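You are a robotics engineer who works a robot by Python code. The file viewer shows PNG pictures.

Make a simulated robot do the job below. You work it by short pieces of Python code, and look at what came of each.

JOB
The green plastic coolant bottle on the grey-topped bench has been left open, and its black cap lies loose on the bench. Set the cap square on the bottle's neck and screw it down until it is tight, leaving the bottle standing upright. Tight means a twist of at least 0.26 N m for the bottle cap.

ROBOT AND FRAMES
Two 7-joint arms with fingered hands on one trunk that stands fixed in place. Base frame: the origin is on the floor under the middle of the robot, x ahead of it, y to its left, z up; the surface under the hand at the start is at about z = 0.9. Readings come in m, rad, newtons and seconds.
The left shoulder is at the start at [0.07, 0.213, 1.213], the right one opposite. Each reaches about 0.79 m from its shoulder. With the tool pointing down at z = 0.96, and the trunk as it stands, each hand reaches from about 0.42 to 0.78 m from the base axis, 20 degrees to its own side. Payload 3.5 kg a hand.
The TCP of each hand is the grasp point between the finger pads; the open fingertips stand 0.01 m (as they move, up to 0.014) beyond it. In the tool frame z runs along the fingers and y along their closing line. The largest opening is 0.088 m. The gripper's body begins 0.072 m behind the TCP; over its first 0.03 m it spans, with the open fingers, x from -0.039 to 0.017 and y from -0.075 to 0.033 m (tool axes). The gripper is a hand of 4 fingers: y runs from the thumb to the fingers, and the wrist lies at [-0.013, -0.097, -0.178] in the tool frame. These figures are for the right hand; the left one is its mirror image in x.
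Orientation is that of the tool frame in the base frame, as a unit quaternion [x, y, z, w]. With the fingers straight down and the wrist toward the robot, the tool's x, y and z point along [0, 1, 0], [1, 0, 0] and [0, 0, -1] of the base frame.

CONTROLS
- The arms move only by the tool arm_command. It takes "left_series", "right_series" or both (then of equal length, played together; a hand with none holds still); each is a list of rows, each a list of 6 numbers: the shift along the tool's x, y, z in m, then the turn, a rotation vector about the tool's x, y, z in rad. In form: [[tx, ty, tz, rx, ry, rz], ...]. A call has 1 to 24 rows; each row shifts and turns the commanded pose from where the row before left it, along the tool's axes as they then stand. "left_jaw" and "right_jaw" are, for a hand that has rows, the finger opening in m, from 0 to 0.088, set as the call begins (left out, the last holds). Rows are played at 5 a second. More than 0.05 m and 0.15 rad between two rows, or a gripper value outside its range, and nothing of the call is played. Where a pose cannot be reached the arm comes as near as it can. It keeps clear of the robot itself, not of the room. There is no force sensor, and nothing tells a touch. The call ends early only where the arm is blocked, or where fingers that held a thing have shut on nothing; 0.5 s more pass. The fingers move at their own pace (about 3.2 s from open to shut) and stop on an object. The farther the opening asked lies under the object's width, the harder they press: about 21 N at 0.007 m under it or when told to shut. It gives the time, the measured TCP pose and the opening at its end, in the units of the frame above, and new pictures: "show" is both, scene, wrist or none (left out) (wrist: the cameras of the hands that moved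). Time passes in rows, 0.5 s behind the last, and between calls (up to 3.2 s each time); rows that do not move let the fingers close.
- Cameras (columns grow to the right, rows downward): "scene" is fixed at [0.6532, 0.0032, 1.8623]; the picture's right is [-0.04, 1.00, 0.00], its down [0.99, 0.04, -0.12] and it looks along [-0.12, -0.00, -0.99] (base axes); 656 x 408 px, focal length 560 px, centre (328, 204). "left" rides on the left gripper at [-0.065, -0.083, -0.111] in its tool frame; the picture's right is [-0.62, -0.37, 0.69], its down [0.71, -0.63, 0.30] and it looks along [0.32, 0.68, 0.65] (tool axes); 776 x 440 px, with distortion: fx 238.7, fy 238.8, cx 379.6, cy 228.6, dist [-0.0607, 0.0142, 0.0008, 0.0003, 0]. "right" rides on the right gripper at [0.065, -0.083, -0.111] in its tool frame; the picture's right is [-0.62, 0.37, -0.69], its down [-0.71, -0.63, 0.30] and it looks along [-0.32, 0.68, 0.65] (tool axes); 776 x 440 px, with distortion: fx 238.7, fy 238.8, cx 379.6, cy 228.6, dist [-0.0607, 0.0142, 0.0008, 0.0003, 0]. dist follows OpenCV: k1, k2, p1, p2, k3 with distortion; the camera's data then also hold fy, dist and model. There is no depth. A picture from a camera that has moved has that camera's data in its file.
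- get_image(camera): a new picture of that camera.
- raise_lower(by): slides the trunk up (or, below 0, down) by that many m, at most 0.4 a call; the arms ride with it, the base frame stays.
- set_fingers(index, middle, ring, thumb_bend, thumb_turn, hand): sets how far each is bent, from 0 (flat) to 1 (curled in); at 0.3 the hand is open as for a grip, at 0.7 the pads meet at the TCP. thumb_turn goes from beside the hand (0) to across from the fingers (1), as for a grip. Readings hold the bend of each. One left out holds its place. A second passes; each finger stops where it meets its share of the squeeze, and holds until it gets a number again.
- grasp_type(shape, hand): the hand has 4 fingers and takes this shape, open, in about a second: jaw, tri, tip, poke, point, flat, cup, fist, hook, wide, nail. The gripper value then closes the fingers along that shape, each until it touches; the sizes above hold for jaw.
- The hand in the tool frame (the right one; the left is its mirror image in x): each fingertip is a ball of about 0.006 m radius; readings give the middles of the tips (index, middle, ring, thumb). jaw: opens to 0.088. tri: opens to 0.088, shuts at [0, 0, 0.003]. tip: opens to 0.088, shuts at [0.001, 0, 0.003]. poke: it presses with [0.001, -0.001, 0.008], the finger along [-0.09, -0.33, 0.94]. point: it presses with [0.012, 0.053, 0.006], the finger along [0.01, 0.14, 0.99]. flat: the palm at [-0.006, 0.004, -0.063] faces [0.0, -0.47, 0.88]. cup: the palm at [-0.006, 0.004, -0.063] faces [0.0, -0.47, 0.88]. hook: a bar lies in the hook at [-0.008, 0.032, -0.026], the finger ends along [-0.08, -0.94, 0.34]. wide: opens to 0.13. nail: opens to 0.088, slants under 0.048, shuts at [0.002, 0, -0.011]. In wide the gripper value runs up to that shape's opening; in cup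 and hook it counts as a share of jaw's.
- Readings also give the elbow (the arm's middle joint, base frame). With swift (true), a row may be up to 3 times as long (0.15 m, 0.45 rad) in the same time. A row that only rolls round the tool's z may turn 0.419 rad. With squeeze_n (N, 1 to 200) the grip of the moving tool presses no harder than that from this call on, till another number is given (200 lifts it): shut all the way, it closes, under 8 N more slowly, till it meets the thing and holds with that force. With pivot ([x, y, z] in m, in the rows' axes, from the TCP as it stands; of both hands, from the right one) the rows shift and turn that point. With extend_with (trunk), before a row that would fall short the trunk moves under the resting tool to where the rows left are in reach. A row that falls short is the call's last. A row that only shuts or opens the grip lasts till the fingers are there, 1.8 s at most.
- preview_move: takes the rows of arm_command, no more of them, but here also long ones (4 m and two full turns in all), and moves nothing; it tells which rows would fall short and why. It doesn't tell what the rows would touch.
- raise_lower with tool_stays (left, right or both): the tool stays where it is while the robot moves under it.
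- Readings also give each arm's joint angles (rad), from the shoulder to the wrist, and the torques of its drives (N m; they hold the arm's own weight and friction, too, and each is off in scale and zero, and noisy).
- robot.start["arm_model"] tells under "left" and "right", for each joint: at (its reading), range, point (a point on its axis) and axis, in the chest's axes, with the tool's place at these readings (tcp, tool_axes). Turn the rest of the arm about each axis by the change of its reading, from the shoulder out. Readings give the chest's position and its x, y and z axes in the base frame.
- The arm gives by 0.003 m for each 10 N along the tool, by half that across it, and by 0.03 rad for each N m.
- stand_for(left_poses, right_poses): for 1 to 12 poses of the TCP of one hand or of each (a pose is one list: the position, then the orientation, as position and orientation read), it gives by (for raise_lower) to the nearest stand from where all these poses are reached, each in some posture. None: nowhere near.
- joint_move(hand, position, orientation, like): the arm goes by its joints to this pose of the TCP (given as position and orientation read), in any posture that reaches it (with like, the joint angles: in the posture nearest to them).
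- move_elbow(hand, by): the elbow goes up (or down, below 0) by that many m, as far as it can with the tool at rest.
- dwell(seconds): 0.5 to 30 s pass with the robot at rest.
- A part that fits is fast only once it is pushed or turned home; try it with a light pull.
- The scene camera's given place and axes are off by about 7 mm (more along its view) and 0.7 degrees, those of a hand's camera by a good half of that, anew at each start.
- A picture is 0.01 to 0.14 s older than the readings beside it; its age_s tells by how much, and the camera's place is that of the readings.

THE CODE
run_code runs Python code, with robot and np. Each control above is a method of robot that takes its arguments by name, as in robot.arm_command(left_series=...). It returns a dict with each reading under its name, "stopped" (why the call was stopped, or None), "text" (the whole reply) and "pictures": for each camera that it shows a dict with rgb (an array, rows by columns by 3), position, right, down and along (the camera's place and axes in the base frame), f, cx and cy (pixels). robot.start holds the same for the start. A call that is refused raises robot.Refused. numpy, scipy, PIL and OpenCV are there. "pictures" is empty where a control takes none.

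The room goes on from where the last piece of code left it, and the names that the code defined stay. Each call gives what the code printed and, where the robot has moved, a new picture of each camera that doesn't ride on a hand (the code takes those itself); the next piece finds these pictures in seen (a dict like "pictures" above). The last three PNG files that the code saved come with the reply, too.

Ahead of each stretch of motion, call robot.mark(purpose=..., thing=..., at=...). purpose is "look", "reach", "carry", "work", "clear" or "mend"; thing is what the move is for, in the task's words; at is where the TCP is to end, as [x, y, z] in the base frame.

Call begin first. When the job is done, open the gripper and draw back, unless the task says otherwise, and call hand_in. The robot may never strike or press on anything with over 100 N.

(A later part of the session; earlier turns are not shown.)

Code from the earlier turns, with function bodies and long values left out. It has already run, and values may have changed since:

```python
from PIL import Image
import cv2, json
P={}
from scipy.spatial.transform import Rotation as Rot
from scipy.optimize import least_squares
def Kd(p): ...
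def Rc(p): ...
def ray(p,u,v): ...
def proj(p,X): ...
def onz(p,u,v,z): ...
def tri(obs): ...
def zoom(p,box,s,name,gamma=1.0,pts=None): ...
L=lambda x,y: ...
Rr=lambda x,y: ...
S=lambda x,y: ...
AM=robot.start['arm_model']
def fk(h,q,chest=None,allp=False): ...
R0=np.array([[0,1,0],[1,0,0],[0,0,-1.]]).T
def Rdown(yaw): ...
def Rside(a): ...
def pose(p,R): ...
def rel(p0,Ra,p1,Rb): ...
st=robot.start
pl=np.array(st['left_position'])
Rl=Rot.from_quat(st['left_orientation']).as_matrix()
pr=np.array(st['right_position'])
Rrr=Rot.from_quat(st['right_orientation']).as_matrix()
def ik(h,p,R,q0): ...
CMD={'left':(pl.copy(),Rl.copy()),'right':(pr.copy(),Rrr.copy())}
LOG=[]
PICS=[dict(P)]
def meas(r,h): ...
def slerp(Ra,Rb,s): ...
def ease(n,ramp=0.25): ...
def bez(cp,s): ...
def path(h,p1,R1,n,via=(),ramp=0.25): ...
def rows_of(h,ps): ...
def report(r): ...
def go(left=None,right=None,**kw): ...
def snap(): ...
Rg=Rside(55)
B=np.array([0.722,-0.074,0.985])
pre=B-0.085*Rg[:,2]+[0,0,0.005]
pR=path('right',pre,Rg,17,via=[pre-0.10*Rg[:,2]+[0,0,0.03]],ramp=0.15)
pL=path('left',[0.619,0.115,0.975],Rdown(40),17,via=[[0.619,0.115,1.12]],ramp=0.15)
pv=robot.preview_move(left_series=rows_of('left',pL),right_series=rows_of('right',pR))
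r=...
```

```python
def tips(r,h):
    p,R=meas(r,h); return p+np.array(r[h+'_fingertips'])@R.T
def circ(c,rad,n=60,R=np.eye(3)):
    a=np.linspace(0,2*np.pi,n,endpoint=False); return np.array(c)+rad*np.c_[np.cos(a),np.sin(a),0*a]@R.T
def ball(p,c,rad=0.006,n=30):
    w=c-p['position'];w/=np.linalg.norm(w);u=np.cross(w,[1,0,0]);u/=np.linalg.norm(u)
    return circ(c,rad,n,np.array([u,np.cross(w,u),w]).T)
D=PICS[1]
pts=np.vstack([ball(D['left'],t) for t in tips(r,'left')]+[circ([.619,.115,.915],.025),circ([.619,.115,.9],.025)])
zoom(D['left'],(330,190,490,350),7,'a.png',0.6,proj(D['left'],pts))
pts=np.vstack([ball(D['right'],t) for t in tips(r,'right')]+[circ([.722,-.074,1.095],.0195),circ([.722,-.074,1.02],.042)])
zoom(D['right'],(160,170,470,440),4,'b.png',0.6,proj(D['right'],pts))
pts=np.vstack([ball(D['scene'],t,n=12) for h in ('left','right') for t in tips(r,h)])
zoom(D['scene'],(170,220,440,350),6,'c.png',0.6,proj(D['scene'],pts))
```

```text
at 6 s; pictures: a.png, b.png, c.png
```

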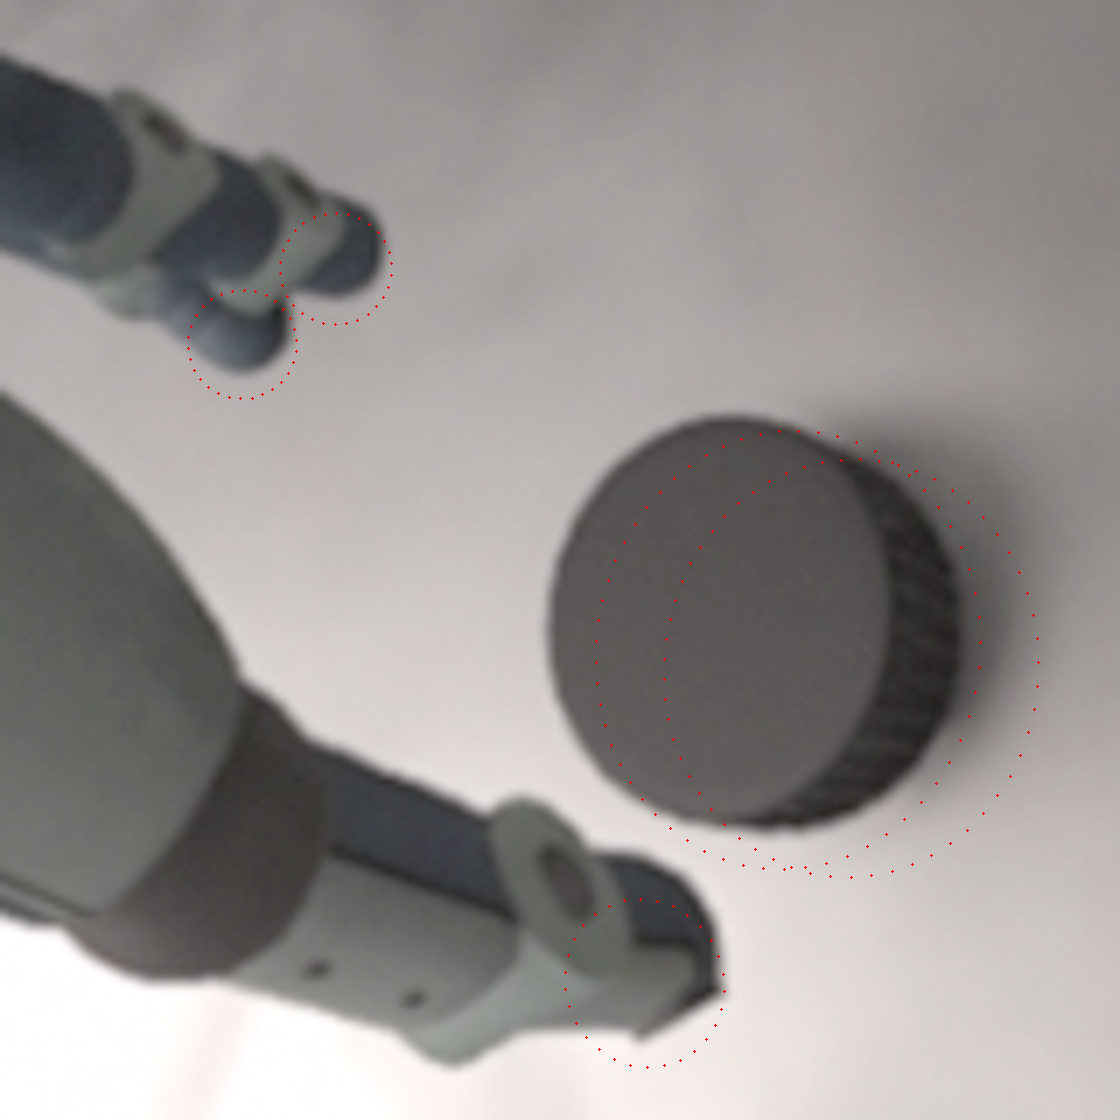

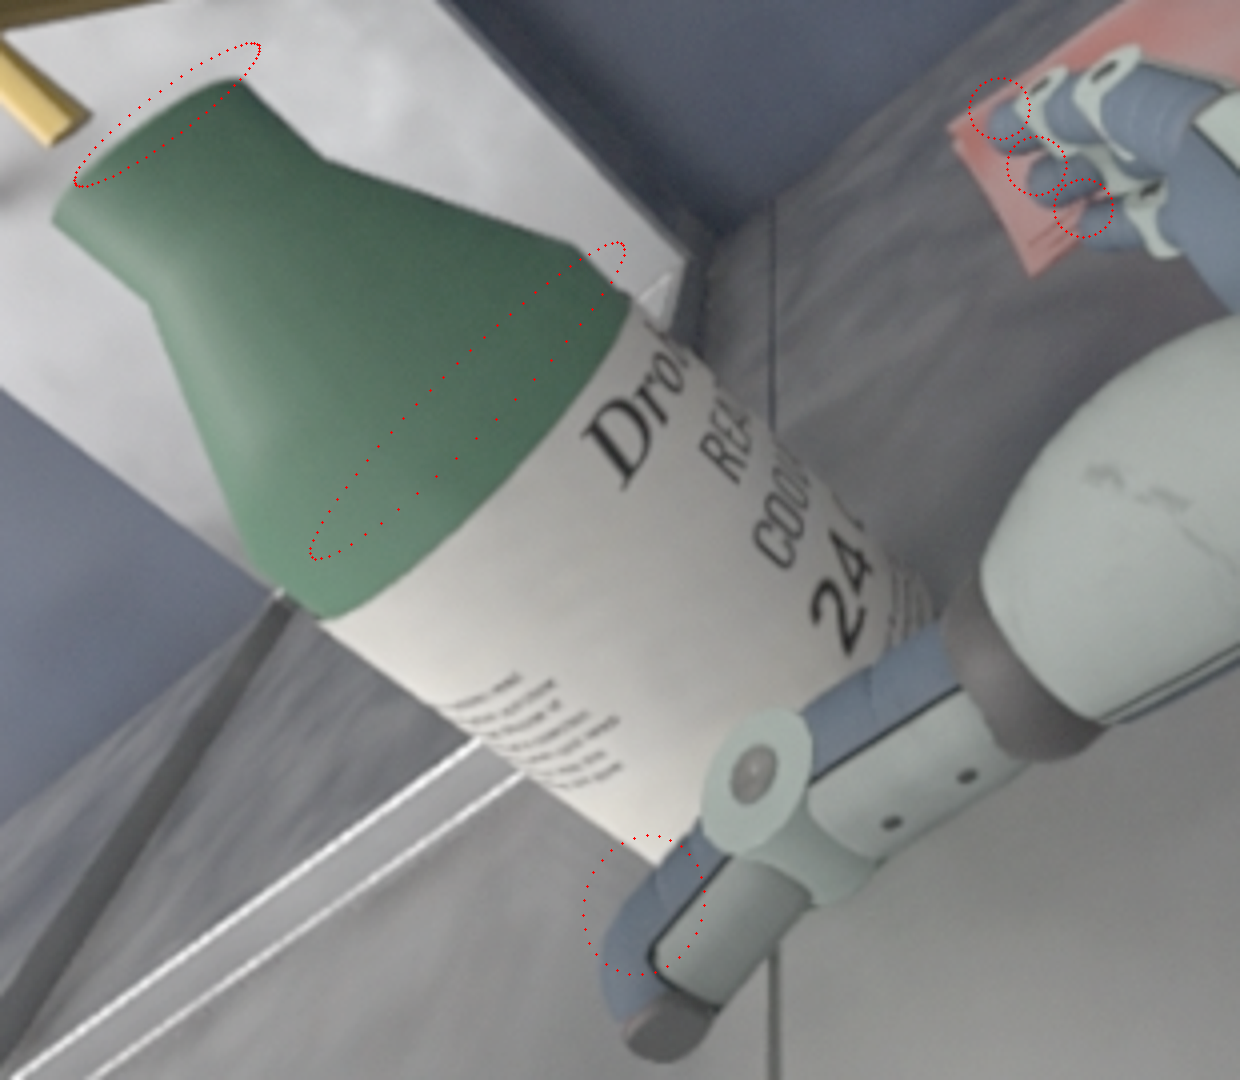

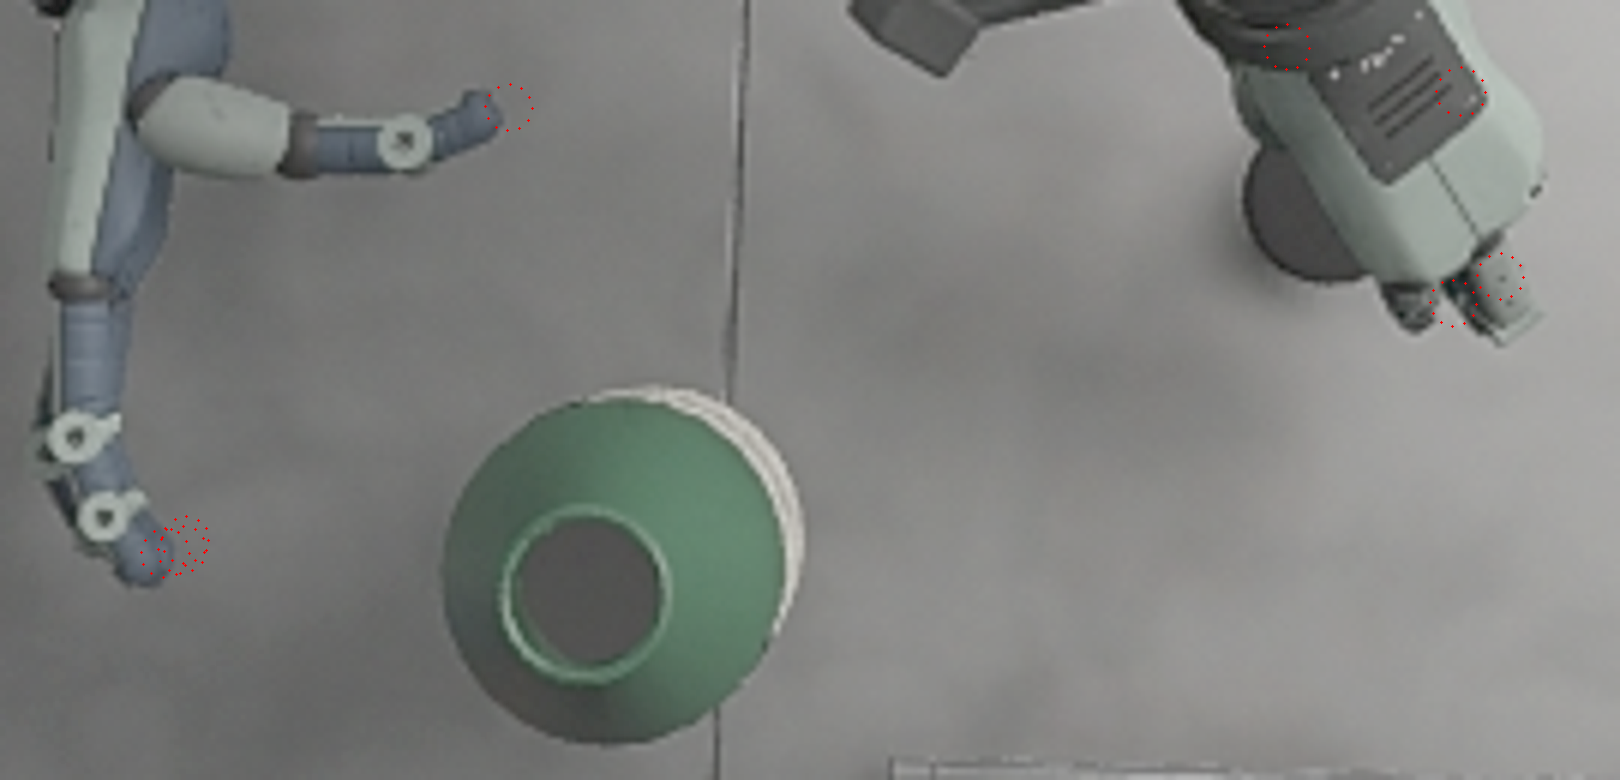

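```python
def sheet(items,name,half=12,s=12,cols=5):
    ims=[]
    for lab,k,c,u,v in items:
        u0,v0=int(round(u)),int(round(v))
        im=zoom(PICS[k][c],(u0-half,v0-half,u0+half,v0+half),s,None,0.7)
        im=np.clip((im.astype(float)-im.min())*255/(float(im.max())-im.min()),0,255).astype(np.uint8)
        x,y=int((u-u0+half)*s),int((v-v0+half)*s)
        cv2.drawMarker(im,(x,y),(255,0,0),cv2.MARKER_CROSS,12,1)
        cv2.putText(im,f'{lab} {c}{k} {u:.1f},{v:.1f}',(3,14),0,0.45,(0,255,255),1)
        ims.append(im)
    while len(ims)%cols: ims.append(0*ims[0])
    Image.fromarray(np.vstack([np.hstack(ims[i:i+cols]) for i in range(0,len(ims),cols)])).save(name)
F=[('A',0,'scene',319,346.5),('A',0,'left',518,117),('A',1,'left',573.5,50),('B',1,'left',578,74),('B',0,'left',521.6,124.4),
('C',1,'right',62,192.5),('C',0,'left',181,96),('Db',1,'right',102,165.5),('Db',0,'left',331,16),('Dy',1,'right',20,253),
('Dy',0,'left',268,128),('E',0,'scene',559,354),('E',0,'left',388,255),('F1',0,'scene',213,388),('F1',0,'right',319,172),
('F1',1,'right',397.5,203),('F2',0,'scene',121,389),('F2',0,'right',360,214),('F2',1,'right',418,238),('F3',0,'right',350,147),
('F3',1,'right',463,158),('F4',0,'right',380,187),('F4',1,'right',502,167),('G',0,'left',429,81),('G',1,'left',337,62)]
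sheet(F,'a.png')
```

```text
at 6 s; pictures: a.png
```

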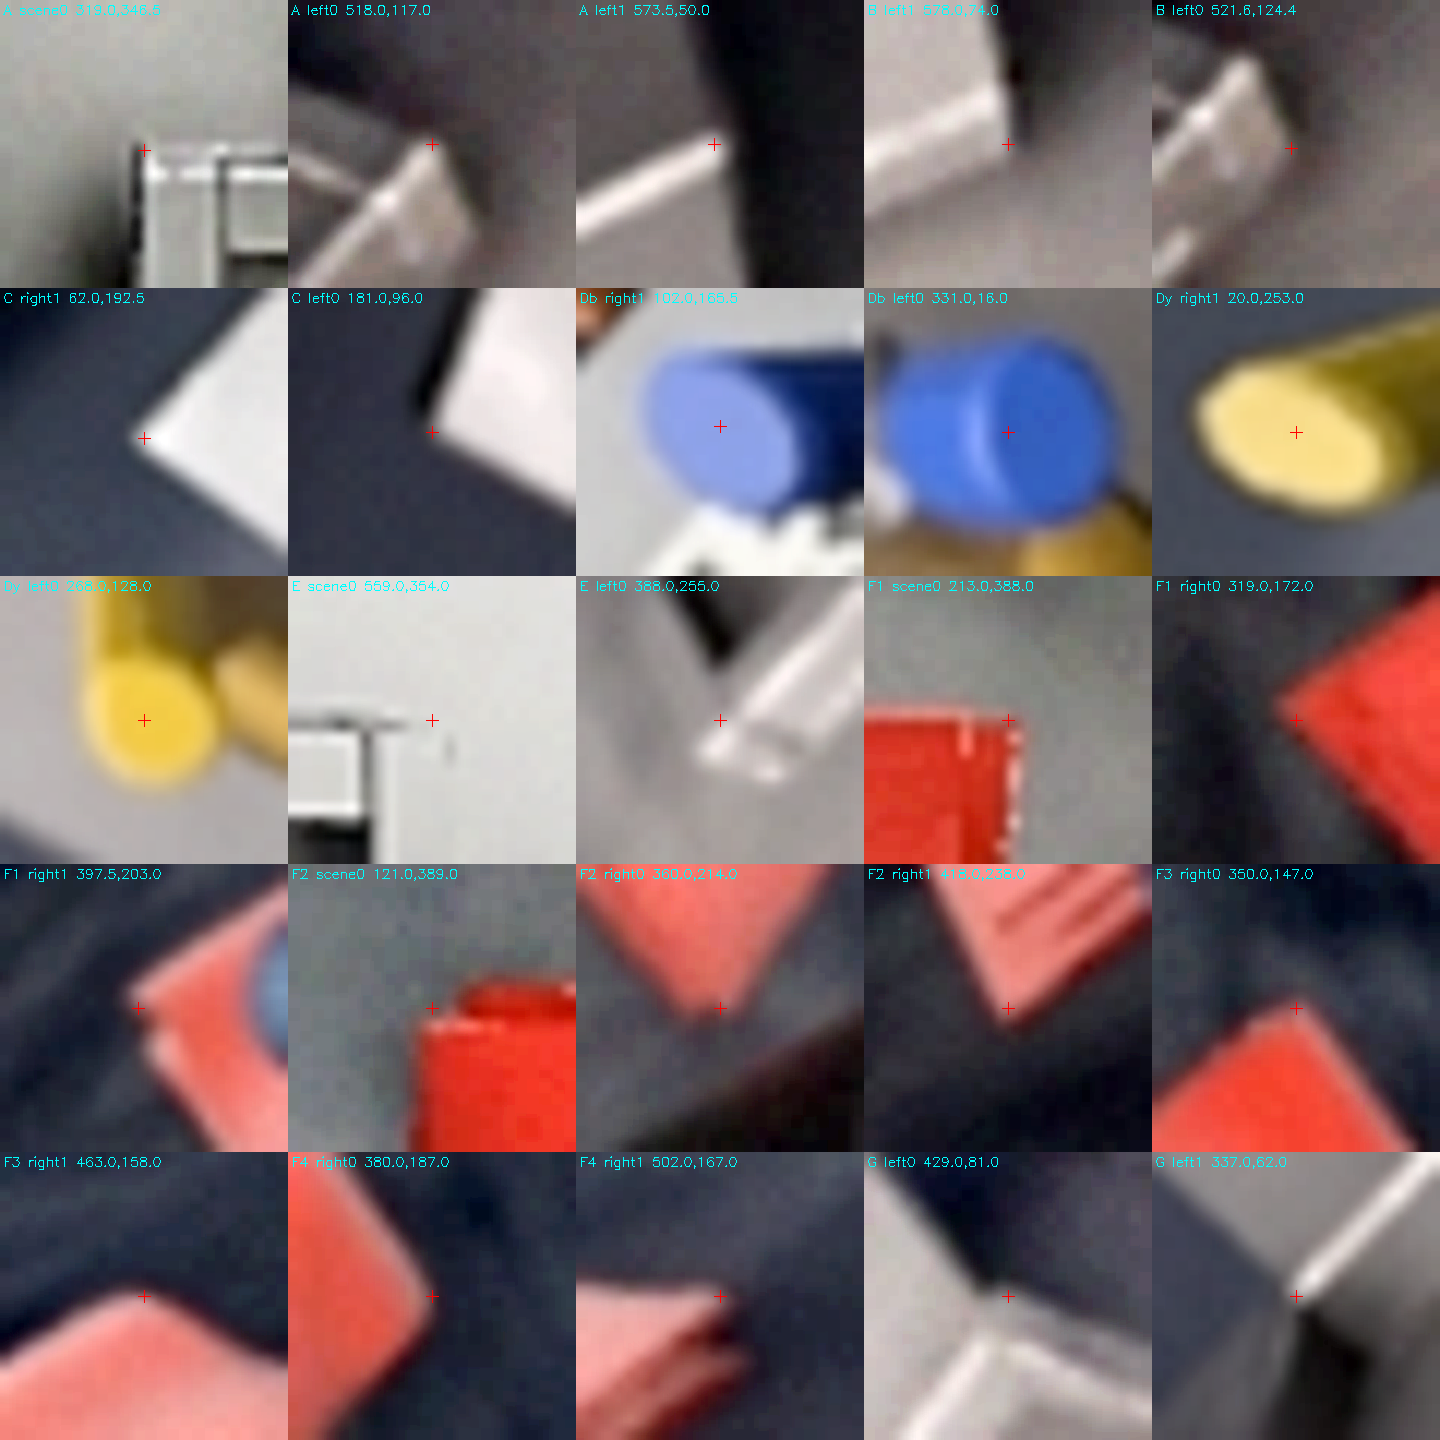

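```python
from scipy.ndimage import map_coordinates, gaussian_filter
def radial_edge(p,c,rmin,rmax,angs,sign=1,chan=None):
    g=gaussian_filter(p['rgb'].astype(float).mean(2) if chan is None else chan,0.6); out=[]
    for a in np.radians(angs):
        t=np.arange(rmin,rmax,0.1); x=c[0]+t*np.cos(a); y=c[1]+t*np.sin(a)
        v=map_coordinates(g,[y-.5,x-.5],order=3); d=np.gradient(v)*sign; i=np.argmax(d); out.append((x[i],y[i]))
    return np.array(out)
def snapedge(p,pts,nrm,w=2.0):
    g=gaussian_filter(p['rgb'].astype(float),(0.7,0.7,0)); out=[]
    nrm=np.broadcast_to(nrm,np.shape(pts))
    for q,n in zip(pts,nrm):
        n=n/np.linalg.norm(n); t=np.arange(-w,w,.1); x=q[0]+t*n[0];y=q[1]+t*n[1]
        d=sum(np.gradient(map_coordinates(g[...,k],[y-.5,x-.5],order=3))**2 for k in range(3)); i=np.argmax(d); out.append((x[i],y[i]))
    return np.array(out)
def lineedge(p,a,b,n=5,w=2):
    a=np.array(a,float);b=np.array(b,float);d=b-a
    return snapedge(p,a+np.linspace(0,1,n)[:,None]*d,np.array([-d[1],d[0]]),w)
def sdist(q,poly,closed=True):
    a=poly if closed else poly[:-1]; b=np.roll(poly,-1,0) if closed else poly[1:]
    d=b-a; w=q[:,None]-a[None]; t=np.clip((w*d).sum(2)/((d*d).sum(1)+1e-12),0,1); e=w-t[...,None]*d; n=np.linalg.norm(e,axis=2); i=n.argmin(1); k=np.arange(len(q))
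    return n[k,i]*np.sign(d[i,0]*e[k,i,1]-d[i,1]*e[k,i,0])
from scipy.spatial import ConvexHull
def hull(x): return x[ConvexHull(x).vertices]
def proj(p,X):
    c=(np.atleast_2d(X)-p['position'])@Rc(p).T; x=c[:,0]/c[:,2];y=c[:,1]/c[:,2]
    k1,k2,p1,p2,k3=p.get('dist',np.zeros(5)); r2=x*x+y*y; s=1+k1*r2+k2*r2*r2
    return np.c_[p['f']*(x*s+2*p1*x*y+p2*(r2+2*x*x))+p['cx'],p.get('fy',p['f'])*(y*s+p1*(r2+2*y*y)+2*p2*x*y)+p['cy']]
def corr(p,e):
    R=Rc(p).T; U,_,V=np.linalg.svd(R);R=U@V; q=dict(p); q['position']=p['position']+R@e[:3]; R=R@Rot.from_rotvec(e[3:]).as_matrix()
    q['right'],q['down'],q['along']=R.T; return q
def rays(p,uv):
    K,d=Kd(p); q=cv2.undistortPointsIter(np.array(uv,float)[:,None],K,d,None,None,(3,50,1e-9))[:,0]
    w=np.c_[q,np.ones(len(q))]@Rc(p); return w/np.linalg.norm(w,axis=1)[:,None]
def linres(p,uv,a,d,rad=None):
    w=rays(p,uv); n=np.cross(w,d); n/=np.linalg.norm(n,axis=1)[:,None]; v=np.array(a)-p['position']; s=n@v
    m=np.cross(n,d); t=np.abs((m@v)/(m*w).sum(1))
    return (s if rad is None else np.abs(s)-rad)/t*p['f']
A16=np.arange(0,360,22.5)
capsil={(0,'scene'):radial_edge(PICS[0]['scene'],(392,252.8),11,19,A16),(0,'left'):radial_edge(PICS[0]['left'],(539,215),12,22,A16),
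 (0,'right'):radial_edge(PICS[0]['right'],(89,84),12,36,A16),(1,'left'):radial_edge(PICS[1]['left'],(438,279),25,34,A16)}
captop={(1,'left'):radial_edge(PICS[1]['left'],(433,278),22,29,np.arange(-40,70,15),-1),(0,'right'):radial_edge(PICS[0]['right'],(89,80),10,26,np.arange(50,160,20),-1)}
z1=lambda x,y:(160+x/4,170+y/4); z0=lambda x,y:(50+x/6,50+y/6); zl=lambda x,y:(490+x/5,y/5)
rim={(0,'scene'):radial_edge(PICS[0]['scene'],(267.6,319),13.5,16.5,A16,-1),
 (0,'right'):np.array([z0(*q) for q in [(1354,212),(1390,188),(1440,200),(1490,243),(1516,295),(1475,340),(1420,322),(1372,272)]]),
 (0,'left'):np.array([zl(*q) for q in [(240,40),(275,64),(330,48),(375,17)]]),
 (1,'right'):snapedge(PICS[1]['right'],np.array([z1(*q) for q in [(62,195),(95,160),(140,122),(180,95),(215,80)]]),np.array([-.6,-.8]))}
body={(1,'right'):np.vstack([lineedge(PICS[1]['right'],z1(335,635),z1(640,852)),lineedge(PICS[1]['right'],z1(590,258),z1(625,290),2),lineedge(PICS[1]['right'],z1(720,378),z1(815,468),3)]),
 (0,'right'):lineedge(PICS[0]['right'],z0(1125,395),z0(1045,570),4),
 (0,'left'):np.vstack([lineedge(PICS[0]['left'],zl(232,380),zl(290,540),3),lineedge(PICS[0]['left'],zl(600,200),zl(609,440),3)]),
 (1,'left'):lineedge(PICS[1]['left'],(659,5),(649,80),4)}
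neck={(1,'right'):np.vstack([lineedge(PICS[1]['right'],z1(70,235),z1(135,290),3),lineedge(PICS[1]['right'],z1(255,92),z1(315,150),3)])}
def ridge(p,a,b,n,sign,w=4):
    g=gaussian_filter(p['rgb'].astype(float).mean(2),0.8);a=np.array(a,float);b=np.array(b,float);d=(b-a)/np.linalg.norm(b-a);out=[]
    for s in np.linspace(0,1,n):
        q=a+s*(b-a);t=np.arange(-w,w,.1);x=q[0]-t*d[1];y=q[1]+t*d[0]
        v=sum(map_coordinates(g,[y-.5+k*d[1],x-.5+k*d[0]],order=3) for k in range(-2,3))*sign;i=np.argmax(v);out.append((x[i],y[i]))
    return np.array(out)
seam={(0,'scene'):ridge(PICS[0]['scene'],(296,190),(292,278),3,-1).tolist()+ridge(PICS[0]['scene'],(289.5,345),(288,402),3,-1).tolist(),
 (0,'left'):ridge(PICS[0]['left'],(600,122),(745,169),5,1),(0,'right'):ridge(PICS[0]['right'],(120,219),(215,165),5,-1),
 (1,'right'):ridge(PICS[1]['right'],(353,230),(353,270),2,-1).tolist()+ridge(PICS[1]['right'],(353.5,415),(354,435),2,-1).tolist()}
seam[(0,'scene')]=np.array(seam[(0,'scene')])-[0.5,0]
FP={'A':{(0,'scene'):(318.6,348),(0,'left'):(518.2,116.4),(1,'left'):(574.3,48.8)},
'B':{(0,'scene'):(319,346.3),(0,'left'):(521.8,124.6),(1,'left'):(578.3,74.5)},
'C':{(1,'right'):(61.2,192.5),(0,'left'):(180.8,96.2)},'Db':{(1,'right'):(101.8,165.7),(0,'left'):(334,15.5)},'Dy':{(1,'right'):(19.6,253.1),(0,'left'):(268.8,128.2)},
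'E':{(0,'scene'):(560.5,354.8),(0,'left'):(385.8,258)},'F1':{(0,'scene'):(213.6,388),(0,'right'):(317.5,171),(1,'right'):(397,202)},
'F3':{(0,'right'):(350,146.5),(1,'right'):(462,157.3)},'F4':{(0,'right'):(380,187),(1,'right'):(503,166.8)}}
r1=LOG[0]
KN=[((1,'left'),tips(r1,'left')[0],(330+333/7,190+248/7)),((1,'left'),tips(r1,'left')[1],(330+240/7,190+324/7)),
((1,'right'),tips(r1,'right')[0],z1(1012,128)),((1,'right'),tips(r1,'right')[1],z1(1053,181)),((1,'right'),tips(r1,'right')[2],z1(1105,225)),
((1,'scene'),tips(r1,'right')[0],(170+146/6,220+558/6))]
V={'scene':np.zeros(6),'left':np.zeros(6),'right':np.zeros(6),'cap':np.array([.62,.12,.016,.024]),'zt':np.array([.9]),'bot':np.array([.722,-.07,1.095,.0195,.042]),'seam':np.array([-.05,0])}
for k in [(0,'left'),(0,'right'),(1,'left'),(1,'right')]: V[k]=np.zeros(6)
for n,o in FP.items(): V[n]=tri([(PICS[k][c],*uv) for (k,c),uv in o.items()])[0]
def cam(V,k): return corr(PICS[k[0]][k[1]],V[k[1]]+V.get(k,0))
def res0(V):
    C={(k,c):cam(V,(k,c)) for k in range(len(PICS)) for c in ('scene','left','right')}; o={}
    o['ps']=V['scene']/np.r_[.004,.004,.007,[.007]*3]
    for h in ('left','right'): o['p'+h]=V[h]/np.r_[[.0025]*3,[.0045]*3]
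    for k in V:
        if isinstance(k,tuple): o[k]=V[k]/np.r_[[.0007]*3,[.002]*3]
    x,y,h,rc=V['cap'];zt=V['zt'][0];bx,by,bz,rn,rb=V['bot']
    for k,q in capsil.items(): o['cs',k]=sdist(q,hull(proj(C[k],np.vstack([circ([x,y,zt],rc),circ([x,y,zt+h],rc)]))))/.5
    for k,q in captop.items(): o['ct',k]=sdist(q,proj(C[k],circ([x,y,zt+h],rc)))/.5
    for k,q in rim.items(): o['rim',k]=sdist(q,proj(C[k],circ([bx,by,bz],rn)))/.6
    for k,q in body.items(): o['body',k]=linres(C[k],q,[bx,by,1],[0,0,1],rb)/.6
    for k,q in neck.items(): o['neck',k]=linres(C[k],q,[bx,by,1],[0,0,1],rn)/.6
    for k,q in seam.items(): o['seam',k]=linres(C[k],q,[.6,V['seam'][0],zt],[1,V['seam'][1],0])/.7
    for n,ob in FP.items(): o[n]=np.concatenate([proj(C[k],V[n])[0]-uv for k,uv in ob.items()])/.8
    o['Bz']=np.array([(V['B'][2]-zt)/.001])
    o['kn']=np.concatenate([proj(C[k],X)[0]-uv for k,X,uv in KN])/2.5
    return o
def solve(V,fn,keys=None):
    keys=keys or list(V); sz=np.cumsum([0]+[len(V[k]) for k in keys])
    def un(x):
        W=dict(V)
        for i,k in enumerate(keys): W[k]=x[sz[i]:sz[i+1]]
        return W
    s=least_squares(lambda x:np.concatenate(list(fn(un(x)).values())),np.concatenate([V[k] for k in keys]),loss='soft_l1',x_scale=0.003,max_nfev=80)
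    sd=np.sqrt(np.diag(np.linalg.pinv(s.jac.T@s.jac))); return un(s.x),un(sd)
V,SD=solve(V,res0)
for k in V: print(k,np.round(V[k],4),np.round(SD[k],4))
for k,v in res0(V).items(): print(k,np.round(v,1))
```

```text
scene [ 0.0029 -0.0003 -0.006   0.0035  0.0067  0.0057] [0.0031 0.003  0.0034 0.0033 0.0034 0.0038]
left [ 0.001   0.0011 -0.006  -0.0031 -0.0003 -0.001 ] [0.0013 0.0014 0.0012 0.0037 0.0029 0.0029]
right [-0.0029 -0.0029  0.0033 -0.0016  0.0027 -0.001 ] [0.0013 0.0012 0.0017 0.0031 0.0032 0.0023]
cap [0.6191 0.1196 0.0174 0.0241] [0.0011 0.001  0.0005 0.0001]
zt [0.9006] [0.0013]
bot [ 0.7205 -0.0687  1.0944  0.0197  0.0424] [0.0013 0.0008 0.0011 0.0002 0.0003]
seam [-0.0497  0.0014] [0.0009 0.004 ]
(0, 'left') [ 0.0001  0.     -0.     -0.0006  0.0006 -0.0002] [0.0007 0.0007 0.0007 0.0019 0.0019 0.0018]
(0, 'right') [ 0.      0.0001 -0.     -0.0005  0.0014 -0.0002] [0.0007 0.0007 0.0007 0.002  0.0022 0.0017]
(1, 'left') [ 0.      0.0001 -0.0002  0.0001 -0.0007 -0.    ] [0.0006 0.0007 0.0007 0.0019 0.002  0.0018]
(1, 'right') [-0.0002 -0.0002  0.0002  0.0002 -0.0007 -0.    ] [0.0007 0.0007 0.0007 0.0019 0.002  0.0017]
A [7.792e-01 2.000e-04 9.260e-01] [0.0019 0.0009 0.002 ]
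B [7.797e-01 7.000e-04 9.006e-01] [0.0017 0.0009 0.0016]
C [1.1149 0.3944 1.3944] [0.0055 0.0037 0.0024]
Db [0.8978 0.0994 1.252 ] [0.0023 0.0015 0.0015]
Dy [0.8968 0.2986 1.2523] [0.0028 0.0022 0.0016]
E [0.7765 0.3961 0.9313] [0.0024 0.0027 0.0045]
F1 [ 0.8433 -0.1662  0.9486] [0.0025 0.0033 0.0048]
F3 [ 0.7939 -0.2622  0.9761] [0.0051 0.0019 0.0024]
F4 [ 1.03   -0.3978  0.8263] [0.0119 0.0057 0.007 ]
ps [ 0.7 -0.1 -0.9  0.5  1.   0.8]
pleft [ 0.4  0.4 -2.4 -0.7 -0.1 -0.2]
pright [-1.1 -1.2  1.3 -0.3  0.6 -0.2]
(0, 'left') [ 0.1  0.  -0.  -0.3  0.3 -0.1]
(0, 'right') [ 0.   0.1 -0.1 -0.3  0.7 -0.1]
(1, 'left') [ 0.   0.1 -0.3  0.  -0.4 -0. ]
(1, 'right') [-0.3 -0.3  0.3  0.1 -0.4 -0. ]
('cs', (0, 'scene')) [-0.6 -0.  -0.  -0.1 -0.6 -0.1 -0.4 -0.3 -0.4 -0.3 -0.2 -0.3 -0.4 -0.
 -0.2  0.2]
('cs', (0, 'left')) [ 0.1  0.5  0.3  0.4  0.3 -0.2 -0.5 -0.2 -0.1  0.2  0.2  0.4  0.4  0.3
 -0.1 -0.6]
('cs', (0, 'right')) [-0.2 -0.6 -0.2  0.3  0.6  0.5  0.5  0.5 -0.7 -0.3  0.1  0.4  0.3  0.4
  0.2  0.2]
('cs', (1, 'left')) [-0.3 -1.2 -0.5 -0.  -1.1 -0.7  0.1  0.7  0.5  0.7  0.2  0.2 -0.4 -1.1
 -0.9 -0.6]
('ct', (1, 'left')) [-0.9 -0.7 -0.8 -0.8 -0.4 -0.8 -0.3 -0.7]
('ct', (0, 'right')) [-0.1  0.  -0.3  0.2  0.2  0.9]
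('rim', (0, 'scene')) [-0.2  0.1  0.1  0.4 -0.4 -0.2  0.2  0.  -0.5 -0.5  0.3  0.6  0.5 -0.2
 -0.4 -0.4]
('rim', (0, 'right')) [-0.2 -0.2  0.9  1.   1.4  1.   1.  -0.1]
('rim', (0, 'left')) [-0.2 -0.2  0.6  0.1]
('rim', (1, 'right')) [ 0.3 -0.  -0.4 -0.2  0.3]
('body', (1, 'right')) [ 0.2  0.1  0.1  0.3  0.2 -2.1 -1.3 -2.2  1.4  0.3]
('body', (0, 'right')) [ 0.2 -0.2  0.3  0. ]
('body', (0, 'left')) [ 0.4  0.3  0.3  0.3  0.3 -0.3]
('body', (1, 'left')) [-0.   0.   0.1  0.1]
('neck', (1, 'right')) [-0.5 -0.5 -0.5  0.2  0.2  0.2]
('seam', (0, 'scene')) [ 0.3 -0.1  0.3 -0.2 -0.1 -0.1]
('seam', (0, 'left')) [-0.5 -0.4 -0.2 -0.1 -0.1]
('seam', (0, 'right')) [ 0.6  0.6  0.2 -0.1 -0. ]
('seam', (1, 'right')) [ 0.6  0.4 -0.3 -0.2]
A [-0.2 -0.   0.   0.2 -0.1 -0.1]
B [-0.2 -0.1 -0.   0.1 -0.1 -0.1]
C [-0. -0.  0.  0.]
Db [-0.  -0.4  0.1  0.3]
Dy [ 0.   0.1 -0.  -0.1]
E [-0.1  0.  -0.1  0.1]
F1 [ -1.9  -0.4   9.5 -13.1  -0.1  21. ]
F3 [ 0.5 66.1 -0.5  0.2]
F4 [ 0.3 26.1 -0.7  0.2]
Bz [-0.1]
kn [-0.3  0.3 -0.1  0.1  0.3 -0.7 -0.1 -0.2 -0.6 -0.3 -0.5  0.6]
at 6 s; pictures: none, as the robot has not moved
```

```python
for n in ('F1','F3','F4'): FP.pop(n);V.pop(n)
V,SD=solve(V,res0)
for k in ['scene','left','right','cap','zt','bot']: print(k,np.round(V[k],4),np.round(SD[k],4))
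c=cam(V,(1,'right'))
def zaxis(c,uv,xy):
    o,w=ray(c,*uv); t=((np.array(xy)-o[:2])@w[:2])/(w[:2]@w[:2]); X=o+t*w; return X[2],np.linalg.norm(X[:2]-xy)
for q in [(325,160),(148,302),(575,245),(250,568),(630,295),(322,620)]: print(q,zaxis(c,z1(*q),V['bot'][:2]))
print(LOG[0]['text'])
```

```text
scene [ 0.0026 -0.0007 -0.0059  0.0027  0.0072  0.0045] [0.0031 0.003  0.0034 0.0033 0.0034 0.0037]
left [ 0.0008  0.0009 -0.006  -0.0035 -0.0006 -0.001 ] [0.0012 0.0014 0.0012 0.0038 0.0029 0.0029]
right [-0.0033 -0.0026  0.003   0.0009  0.0043 -0.0014] [0.0013 0.0011 0.0016 0.003  0.0033 0.0024]
cap [0.6193 0.1199 0.0174 0.0241] [0.0011 0.001  0.0005 0.0001]
zt [0.9005] [0.0013]
bot [ 0.7207 -0.0684  1.0946  0.0197  0.0425] [0.0013 0.0008 0.0011 0.0002 0.0003]
(325, 160) (np.float64(1.0739817884416671), np.float64(0.019495701023129218))
(148, 302) (np.float64(1.0747994302638286), np.float64(0.019144785698767052))
(575, 245) (np.float64(1.0297612715766955), np.float64(0.041439616590787466))
(250, 568) (np.float64(1.0297922108390294), np.float64(0.041824426806190716))
(630, 295) (np.float64(1.0141558651061464), np.float64(0.042146691414458176))
(322, 620) (np.float64(1.013941172159204), np.float64(0.04164148799626297))
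time_s: 6.5
left_position: [0.616, 0.1165, 0.9756]
left_orientation: [0.424, 0.906, 0.001, -0.001]
left_width: 0.0741
left_shape: tri
left_bend: [0.36, 0.38, 0.95, 0.38, 0.98]
left_fingertips: [[-0.0068, 0.0387, 0.0048], [0.0072, 0.0407, 0.0034], [0.0214, -0.0059, -0.0477], [0.0, -0.041, 0.0027]]
left_joint angles: [2.011, -0.099, 0.651, 1.244, 1.065, -0.119, 0.428]
left_joint torques: [14.18, 1.75, 2.47, -4.11, 0.19, 0.49, 0.09]
left_elbow: [0.3454, 0.1678, 1.3168]
right_position: [0.6752, -0.1422, 0.9898]
right_orientation: [0.628, 0.326, 0.627, -0.327]
right_width: 0.1296
right_shape: wide
right_bend: [0.13, 0.15, 0.12, 0.0, 1.0]
right_fingertips: [[0.0052, 0.0709, -0.0123], [-0.0094, 0.0705, -0.0113], [-0.0227, 0.0707, -0.014], [-0.0005, -0.0707, -0.0135]]
right_joint angles: [1.36, 0.632, 0.883, 1.351, -0.833, 0.464, -0.012]
right_joint torques: [13.89, 1.98, 5.22, -0.89, -1.24, 0.03, -0.01]
right_elbow: [0.3137, -0.3678, 1.1437]
left joints allow a turn about the tool's z of: [2.443, -0.349]
right joints allow a turn about the tool's z of: [2.443, -0.698]
trunk travel left (down, up): [-0.776, 0.064]
chest position: [0.0033, -0.0007, 1.2119]
chest axes: [[1.0, 0.0, -0.0038], [0.0, 1.0, 0.001], [0.0038, -0.001, 1.0]]
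at 6 s; pictures: none, as the robot has not moved
```

```python
c=cam(V,(1,'scene')); p,R=meas(LOG[0],'right')
for q in [(180,168),(230,178),(300,178),(405,170),(500,125),(170,210),(160,260),(130,295),(125,400),(145,500),(172,545)]:
    t=R.T@(onz(c,170+q[0]/6,220+q[1]/6,0.99)-p); print(q,np.round(t,4),[round(np.hypot(t[1],t[2]-zc),4) for zc in (-0.005,-0.01,-0.015)])
```

```text
(180, 168) [ 0.0001 -0.0143 -0.0675] [np.float64(0.0641), np.float64(0.0592), np.float64(0.0544)]
(230, 178) [ 0.0001 -0.02   -0.0555] [np.float64(0.0543), np.float64(0.0497), np.float64(0.0452)]
(300, 178) [ 0.0001 -0.031  -0.041 ] [np.float64(0.0475), np.float64(0.0438), np.float64(0.0404)]
(405, 170) [ 0.0001 -0.049  -0.0205] [np.float64(0.0514), np.float64(0.0502), np.float64(0.0494)]
(500, 125) [ 0.0001 -0.0732 -0.008 ] [np.float64(0.0732), np.float64(0.0732), np.float64(0.0735)]
(170, 210) [ 0.0002 -0.0042 -0.0628] [np.float64(0.0579), np.float64(0.0529), np.float64(0.048)]
(160, 260) [ 0.0002  0.0075 -0.0568] [np.float64(0.0523), np.float64(0.0474), np.float64(0.0425)]
(130, 295) [ 0.0002  0.0192 -0.0574] [np.float64(0.0558), np.float64(0.0511), np.float64(0.0465)]
(125, 400) [ 0.0003  0.041  -0.0416] [np.float64(0.055), np.float64(0.0518), np.float64(0.0489)]
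(145, 500) [ 0.0003  0.0578 -0.0216] [np.float64(0.0601), np.float64(0.059), np.float64(0.0582)]
(172, 545) [ 0.0003  0.0626 -0.0089] [np.float64(0.0627), np.float64(0.0626), np.float64(0.0628)]
at 6 s; pictures: none, as the robot has not moved
```

```python
OFF={'left':np.array([-.003,.0015,.0006]),'right':np.array([.002,.0014,-.0002])}
gL=np.array([0.6193,0.1199,0.9155]); gR=np.array([0.7207,-0.0684,0.995])+0.004*Rg[:,2]
robot.mark(purpose='reach',thing='black cap and green coolant bottle',at=gL.tolist())
r=go(path('left',gL-OFF['left'],Rdown(40),7,via=[gL-OFF['left']+[0,0,.035]]),path('right',gR-OFF['right'],Rg,7))
D=snap(); k=len(PICS)-1
c=cam(V,(k,'left')); x,y,h,rc=V['cap']
zoom(D['left'],(310,200,470,360),7,'left.png',0.6,proj(c,np.vstack([ball(c,t) for t in tips(r,'left')]+[circ([x,y,.9005+h],rc),circ([x,y,.9005],rc)])))
```

```text
t 8.3 stopped None chest [0.0037, -0.0003, 1.2119]
left [0.6202 0.1191 0.9147] err mm [-2.1  0.7 -0.2] rot err(base) [ 0.0027  0.001  -0.0028] w 0.0741 bend [0.37, 0.38, 0.95, 0.38, 0.98]
   tips [[-0.0068, 0.0387, 0.0048], [0.0072, 0.0407, 0.0034], [0.0214, -0.0059, -0.0477], [0.0, -0.041, 0.0027]]
   q [1.868, -0.126, 0.595, 1.166, 1.004, -0.054, 0.449] tau [14.64, 0.67, 2.35, -3.97, 0.33, 0.44, 0.11] elbow [0.3558, 0.1591, 1.2759]
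right [ 0.7209 -0.0667  0.9955] err mm [-0.1 -0.2  0.3] rot err(base) [ 0.0019  0.0026 -0.0016] w 0.1296 bend [0.13, 0.15, 0.12, 0.0, 1.0]
   tips [[0.0052, 0.0709, -0.0123], [-0.0094, 0.0705, -0.0113], [-0.0227, 0.0707, -0.014], [-0.0005, -0.0707, -0.0135]]
   q [1.335, 0.386, 0.97, 1.1, -0.668, 0.499, 0.099] tau [15.6, 1.43, 5.19, -1.0, -1.23, 0.22, -0.1] elbow [0.3396, -0.2996, 1.1293]
at 8 s; pictures: scene, right.png, left.png
```

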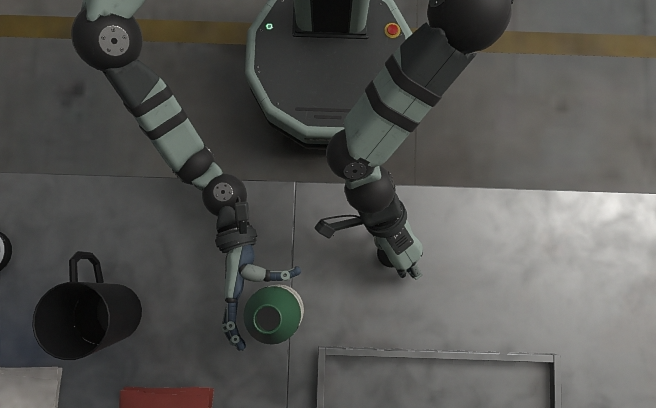

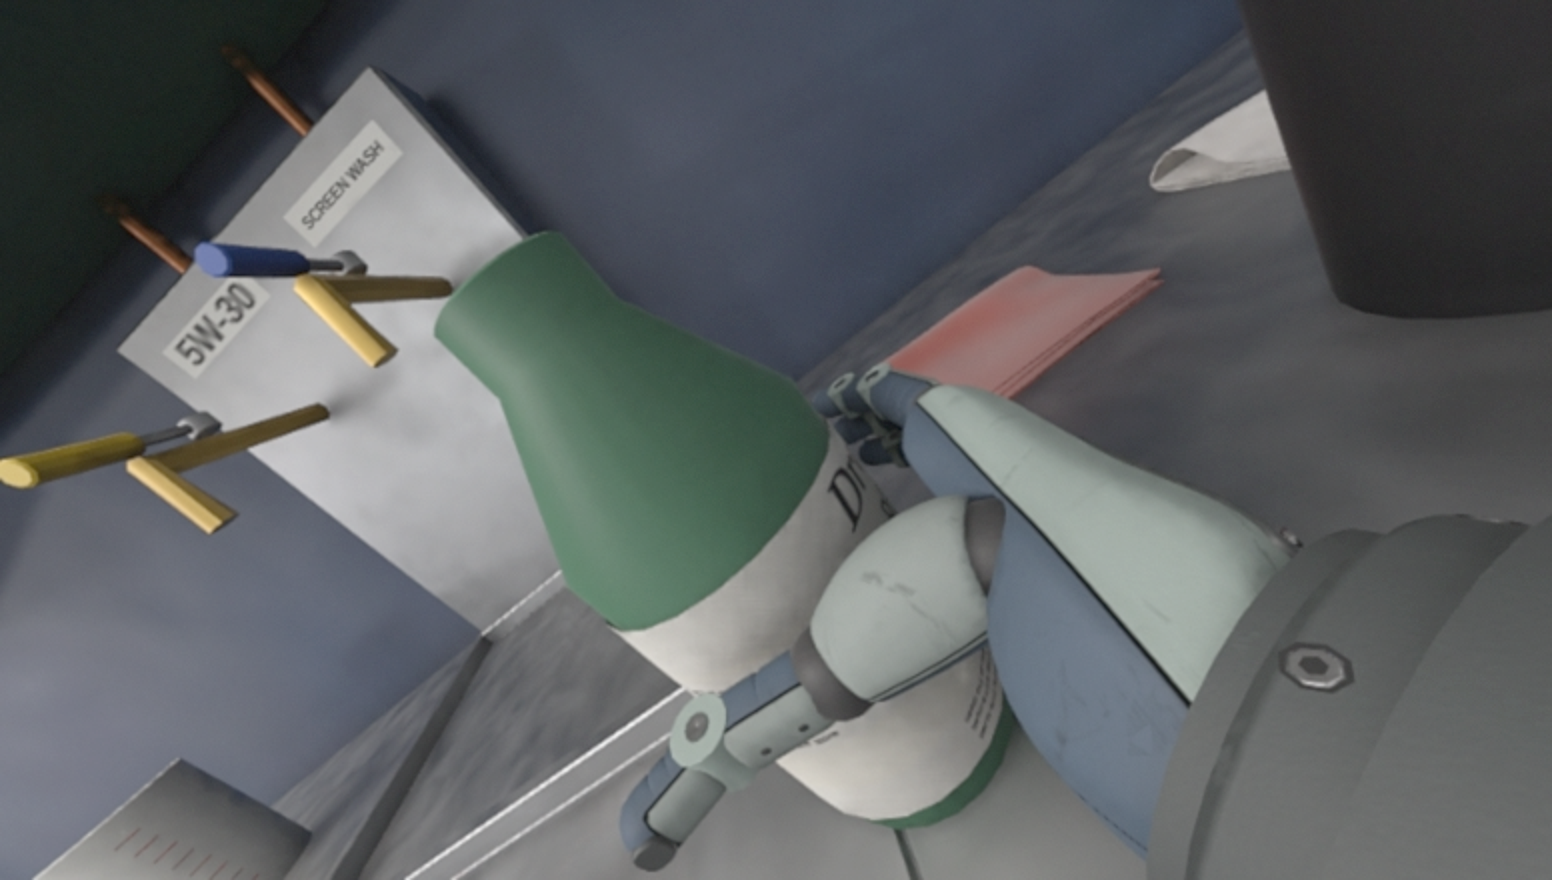

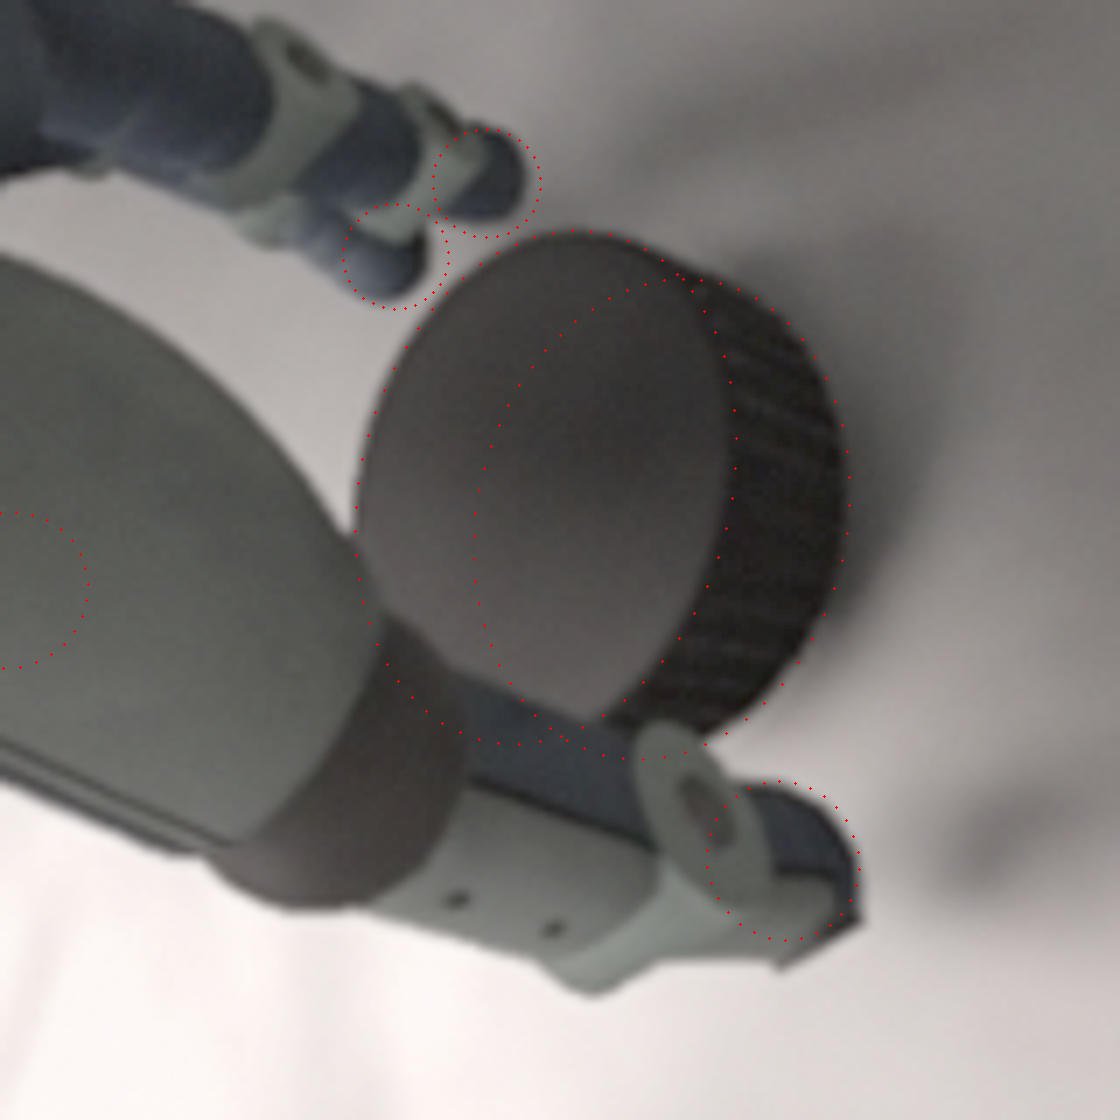

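```python
r=go([CMD['left']],[CMD['right']],left_jaw=0.034,right_jaw=0.068)
D=snap(); k=len(PICS)-1
c=cam(V,(k,'left'))
zoom(D['left'],(310,200,470,360),7,'left.png',0.6,proj(c,np.vstack([ball(c,t) for t in tips(r,'left')]+[circ([x,y,.9005+h],rc),circ([x,y,.9005],rc)])))
def botpts(b,R=np.eye(3),n=50): return np.vstack([circ(np.array(b)+R[:,2]*z,rr,n,R) for z,rr in [(.194,.0197),(.174,.0197),(.1293,.042),(0.005,.042)]])
c=cam(V,(k,'right'))
zoom(D['right'],(180,90,540,440),3,'right.png',0.6,proj(c,botpts([.7207,-.0684,.9005])))
c=cam(V,(k,'scene'))
zoom(D['scene'],(200,230,440,370),6,'c.png',0.6,proj(c,botpts([.7207,-.0684,.9005])))
```

```text
t 10.4 stopped None chest [0.0037, -0.0007, 1.2119]
left [0.6201 0.1188 0.9147] err mm [-2.2  0.4 -0.2] rot err(base) [ 0.0027  0.001  -0.0028] w 0.0393 bend [0.51, 0.51, 1.0, 0.55, 1.0]
   tips [[-0.0069, 0.0271, 0.0032], [0.0084, 0.0266, 0.0026], [0.0207, -0.005, -0.0538], [-0.0012, -0.0278, 0.0025]]
   q [1.868, -0.126, 0.595, 1.164, 1.004, -0.054, 0.449] tau [14.64, 0.69, 2.56, -3.94, 0.33, 0.43, 0.13] elbow [0.3558, 0.1591, 1.2759]
right [ 0.721  -0.0684  0.9949] err mm [ 0.  -1.9 -0.3] rot err(base) [ 0.0007 -0.0013 -0.0016] w 0.0766 bend [0.35, 0.37, 0.37, 0.35, 0.98]
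   tips [[0.0053, 0.0439, 0.0033], [-0.0103, 0.0428, 0.0023], [-0.023, 0.0431, -0.0001], [-0.0003, -0.0469, 0.0014]]
   q [1.333, 0.386, 0.969, 1.098, -0.674, 0.503, 0.096] tau [14.82, 0.34, 5.52, -0.95, -1.38, -0.15, 0.03] elbow [0.3405, -0.302, 1.1309]
at 10 s; pictures: scene, left.png, right.png, c.png
```

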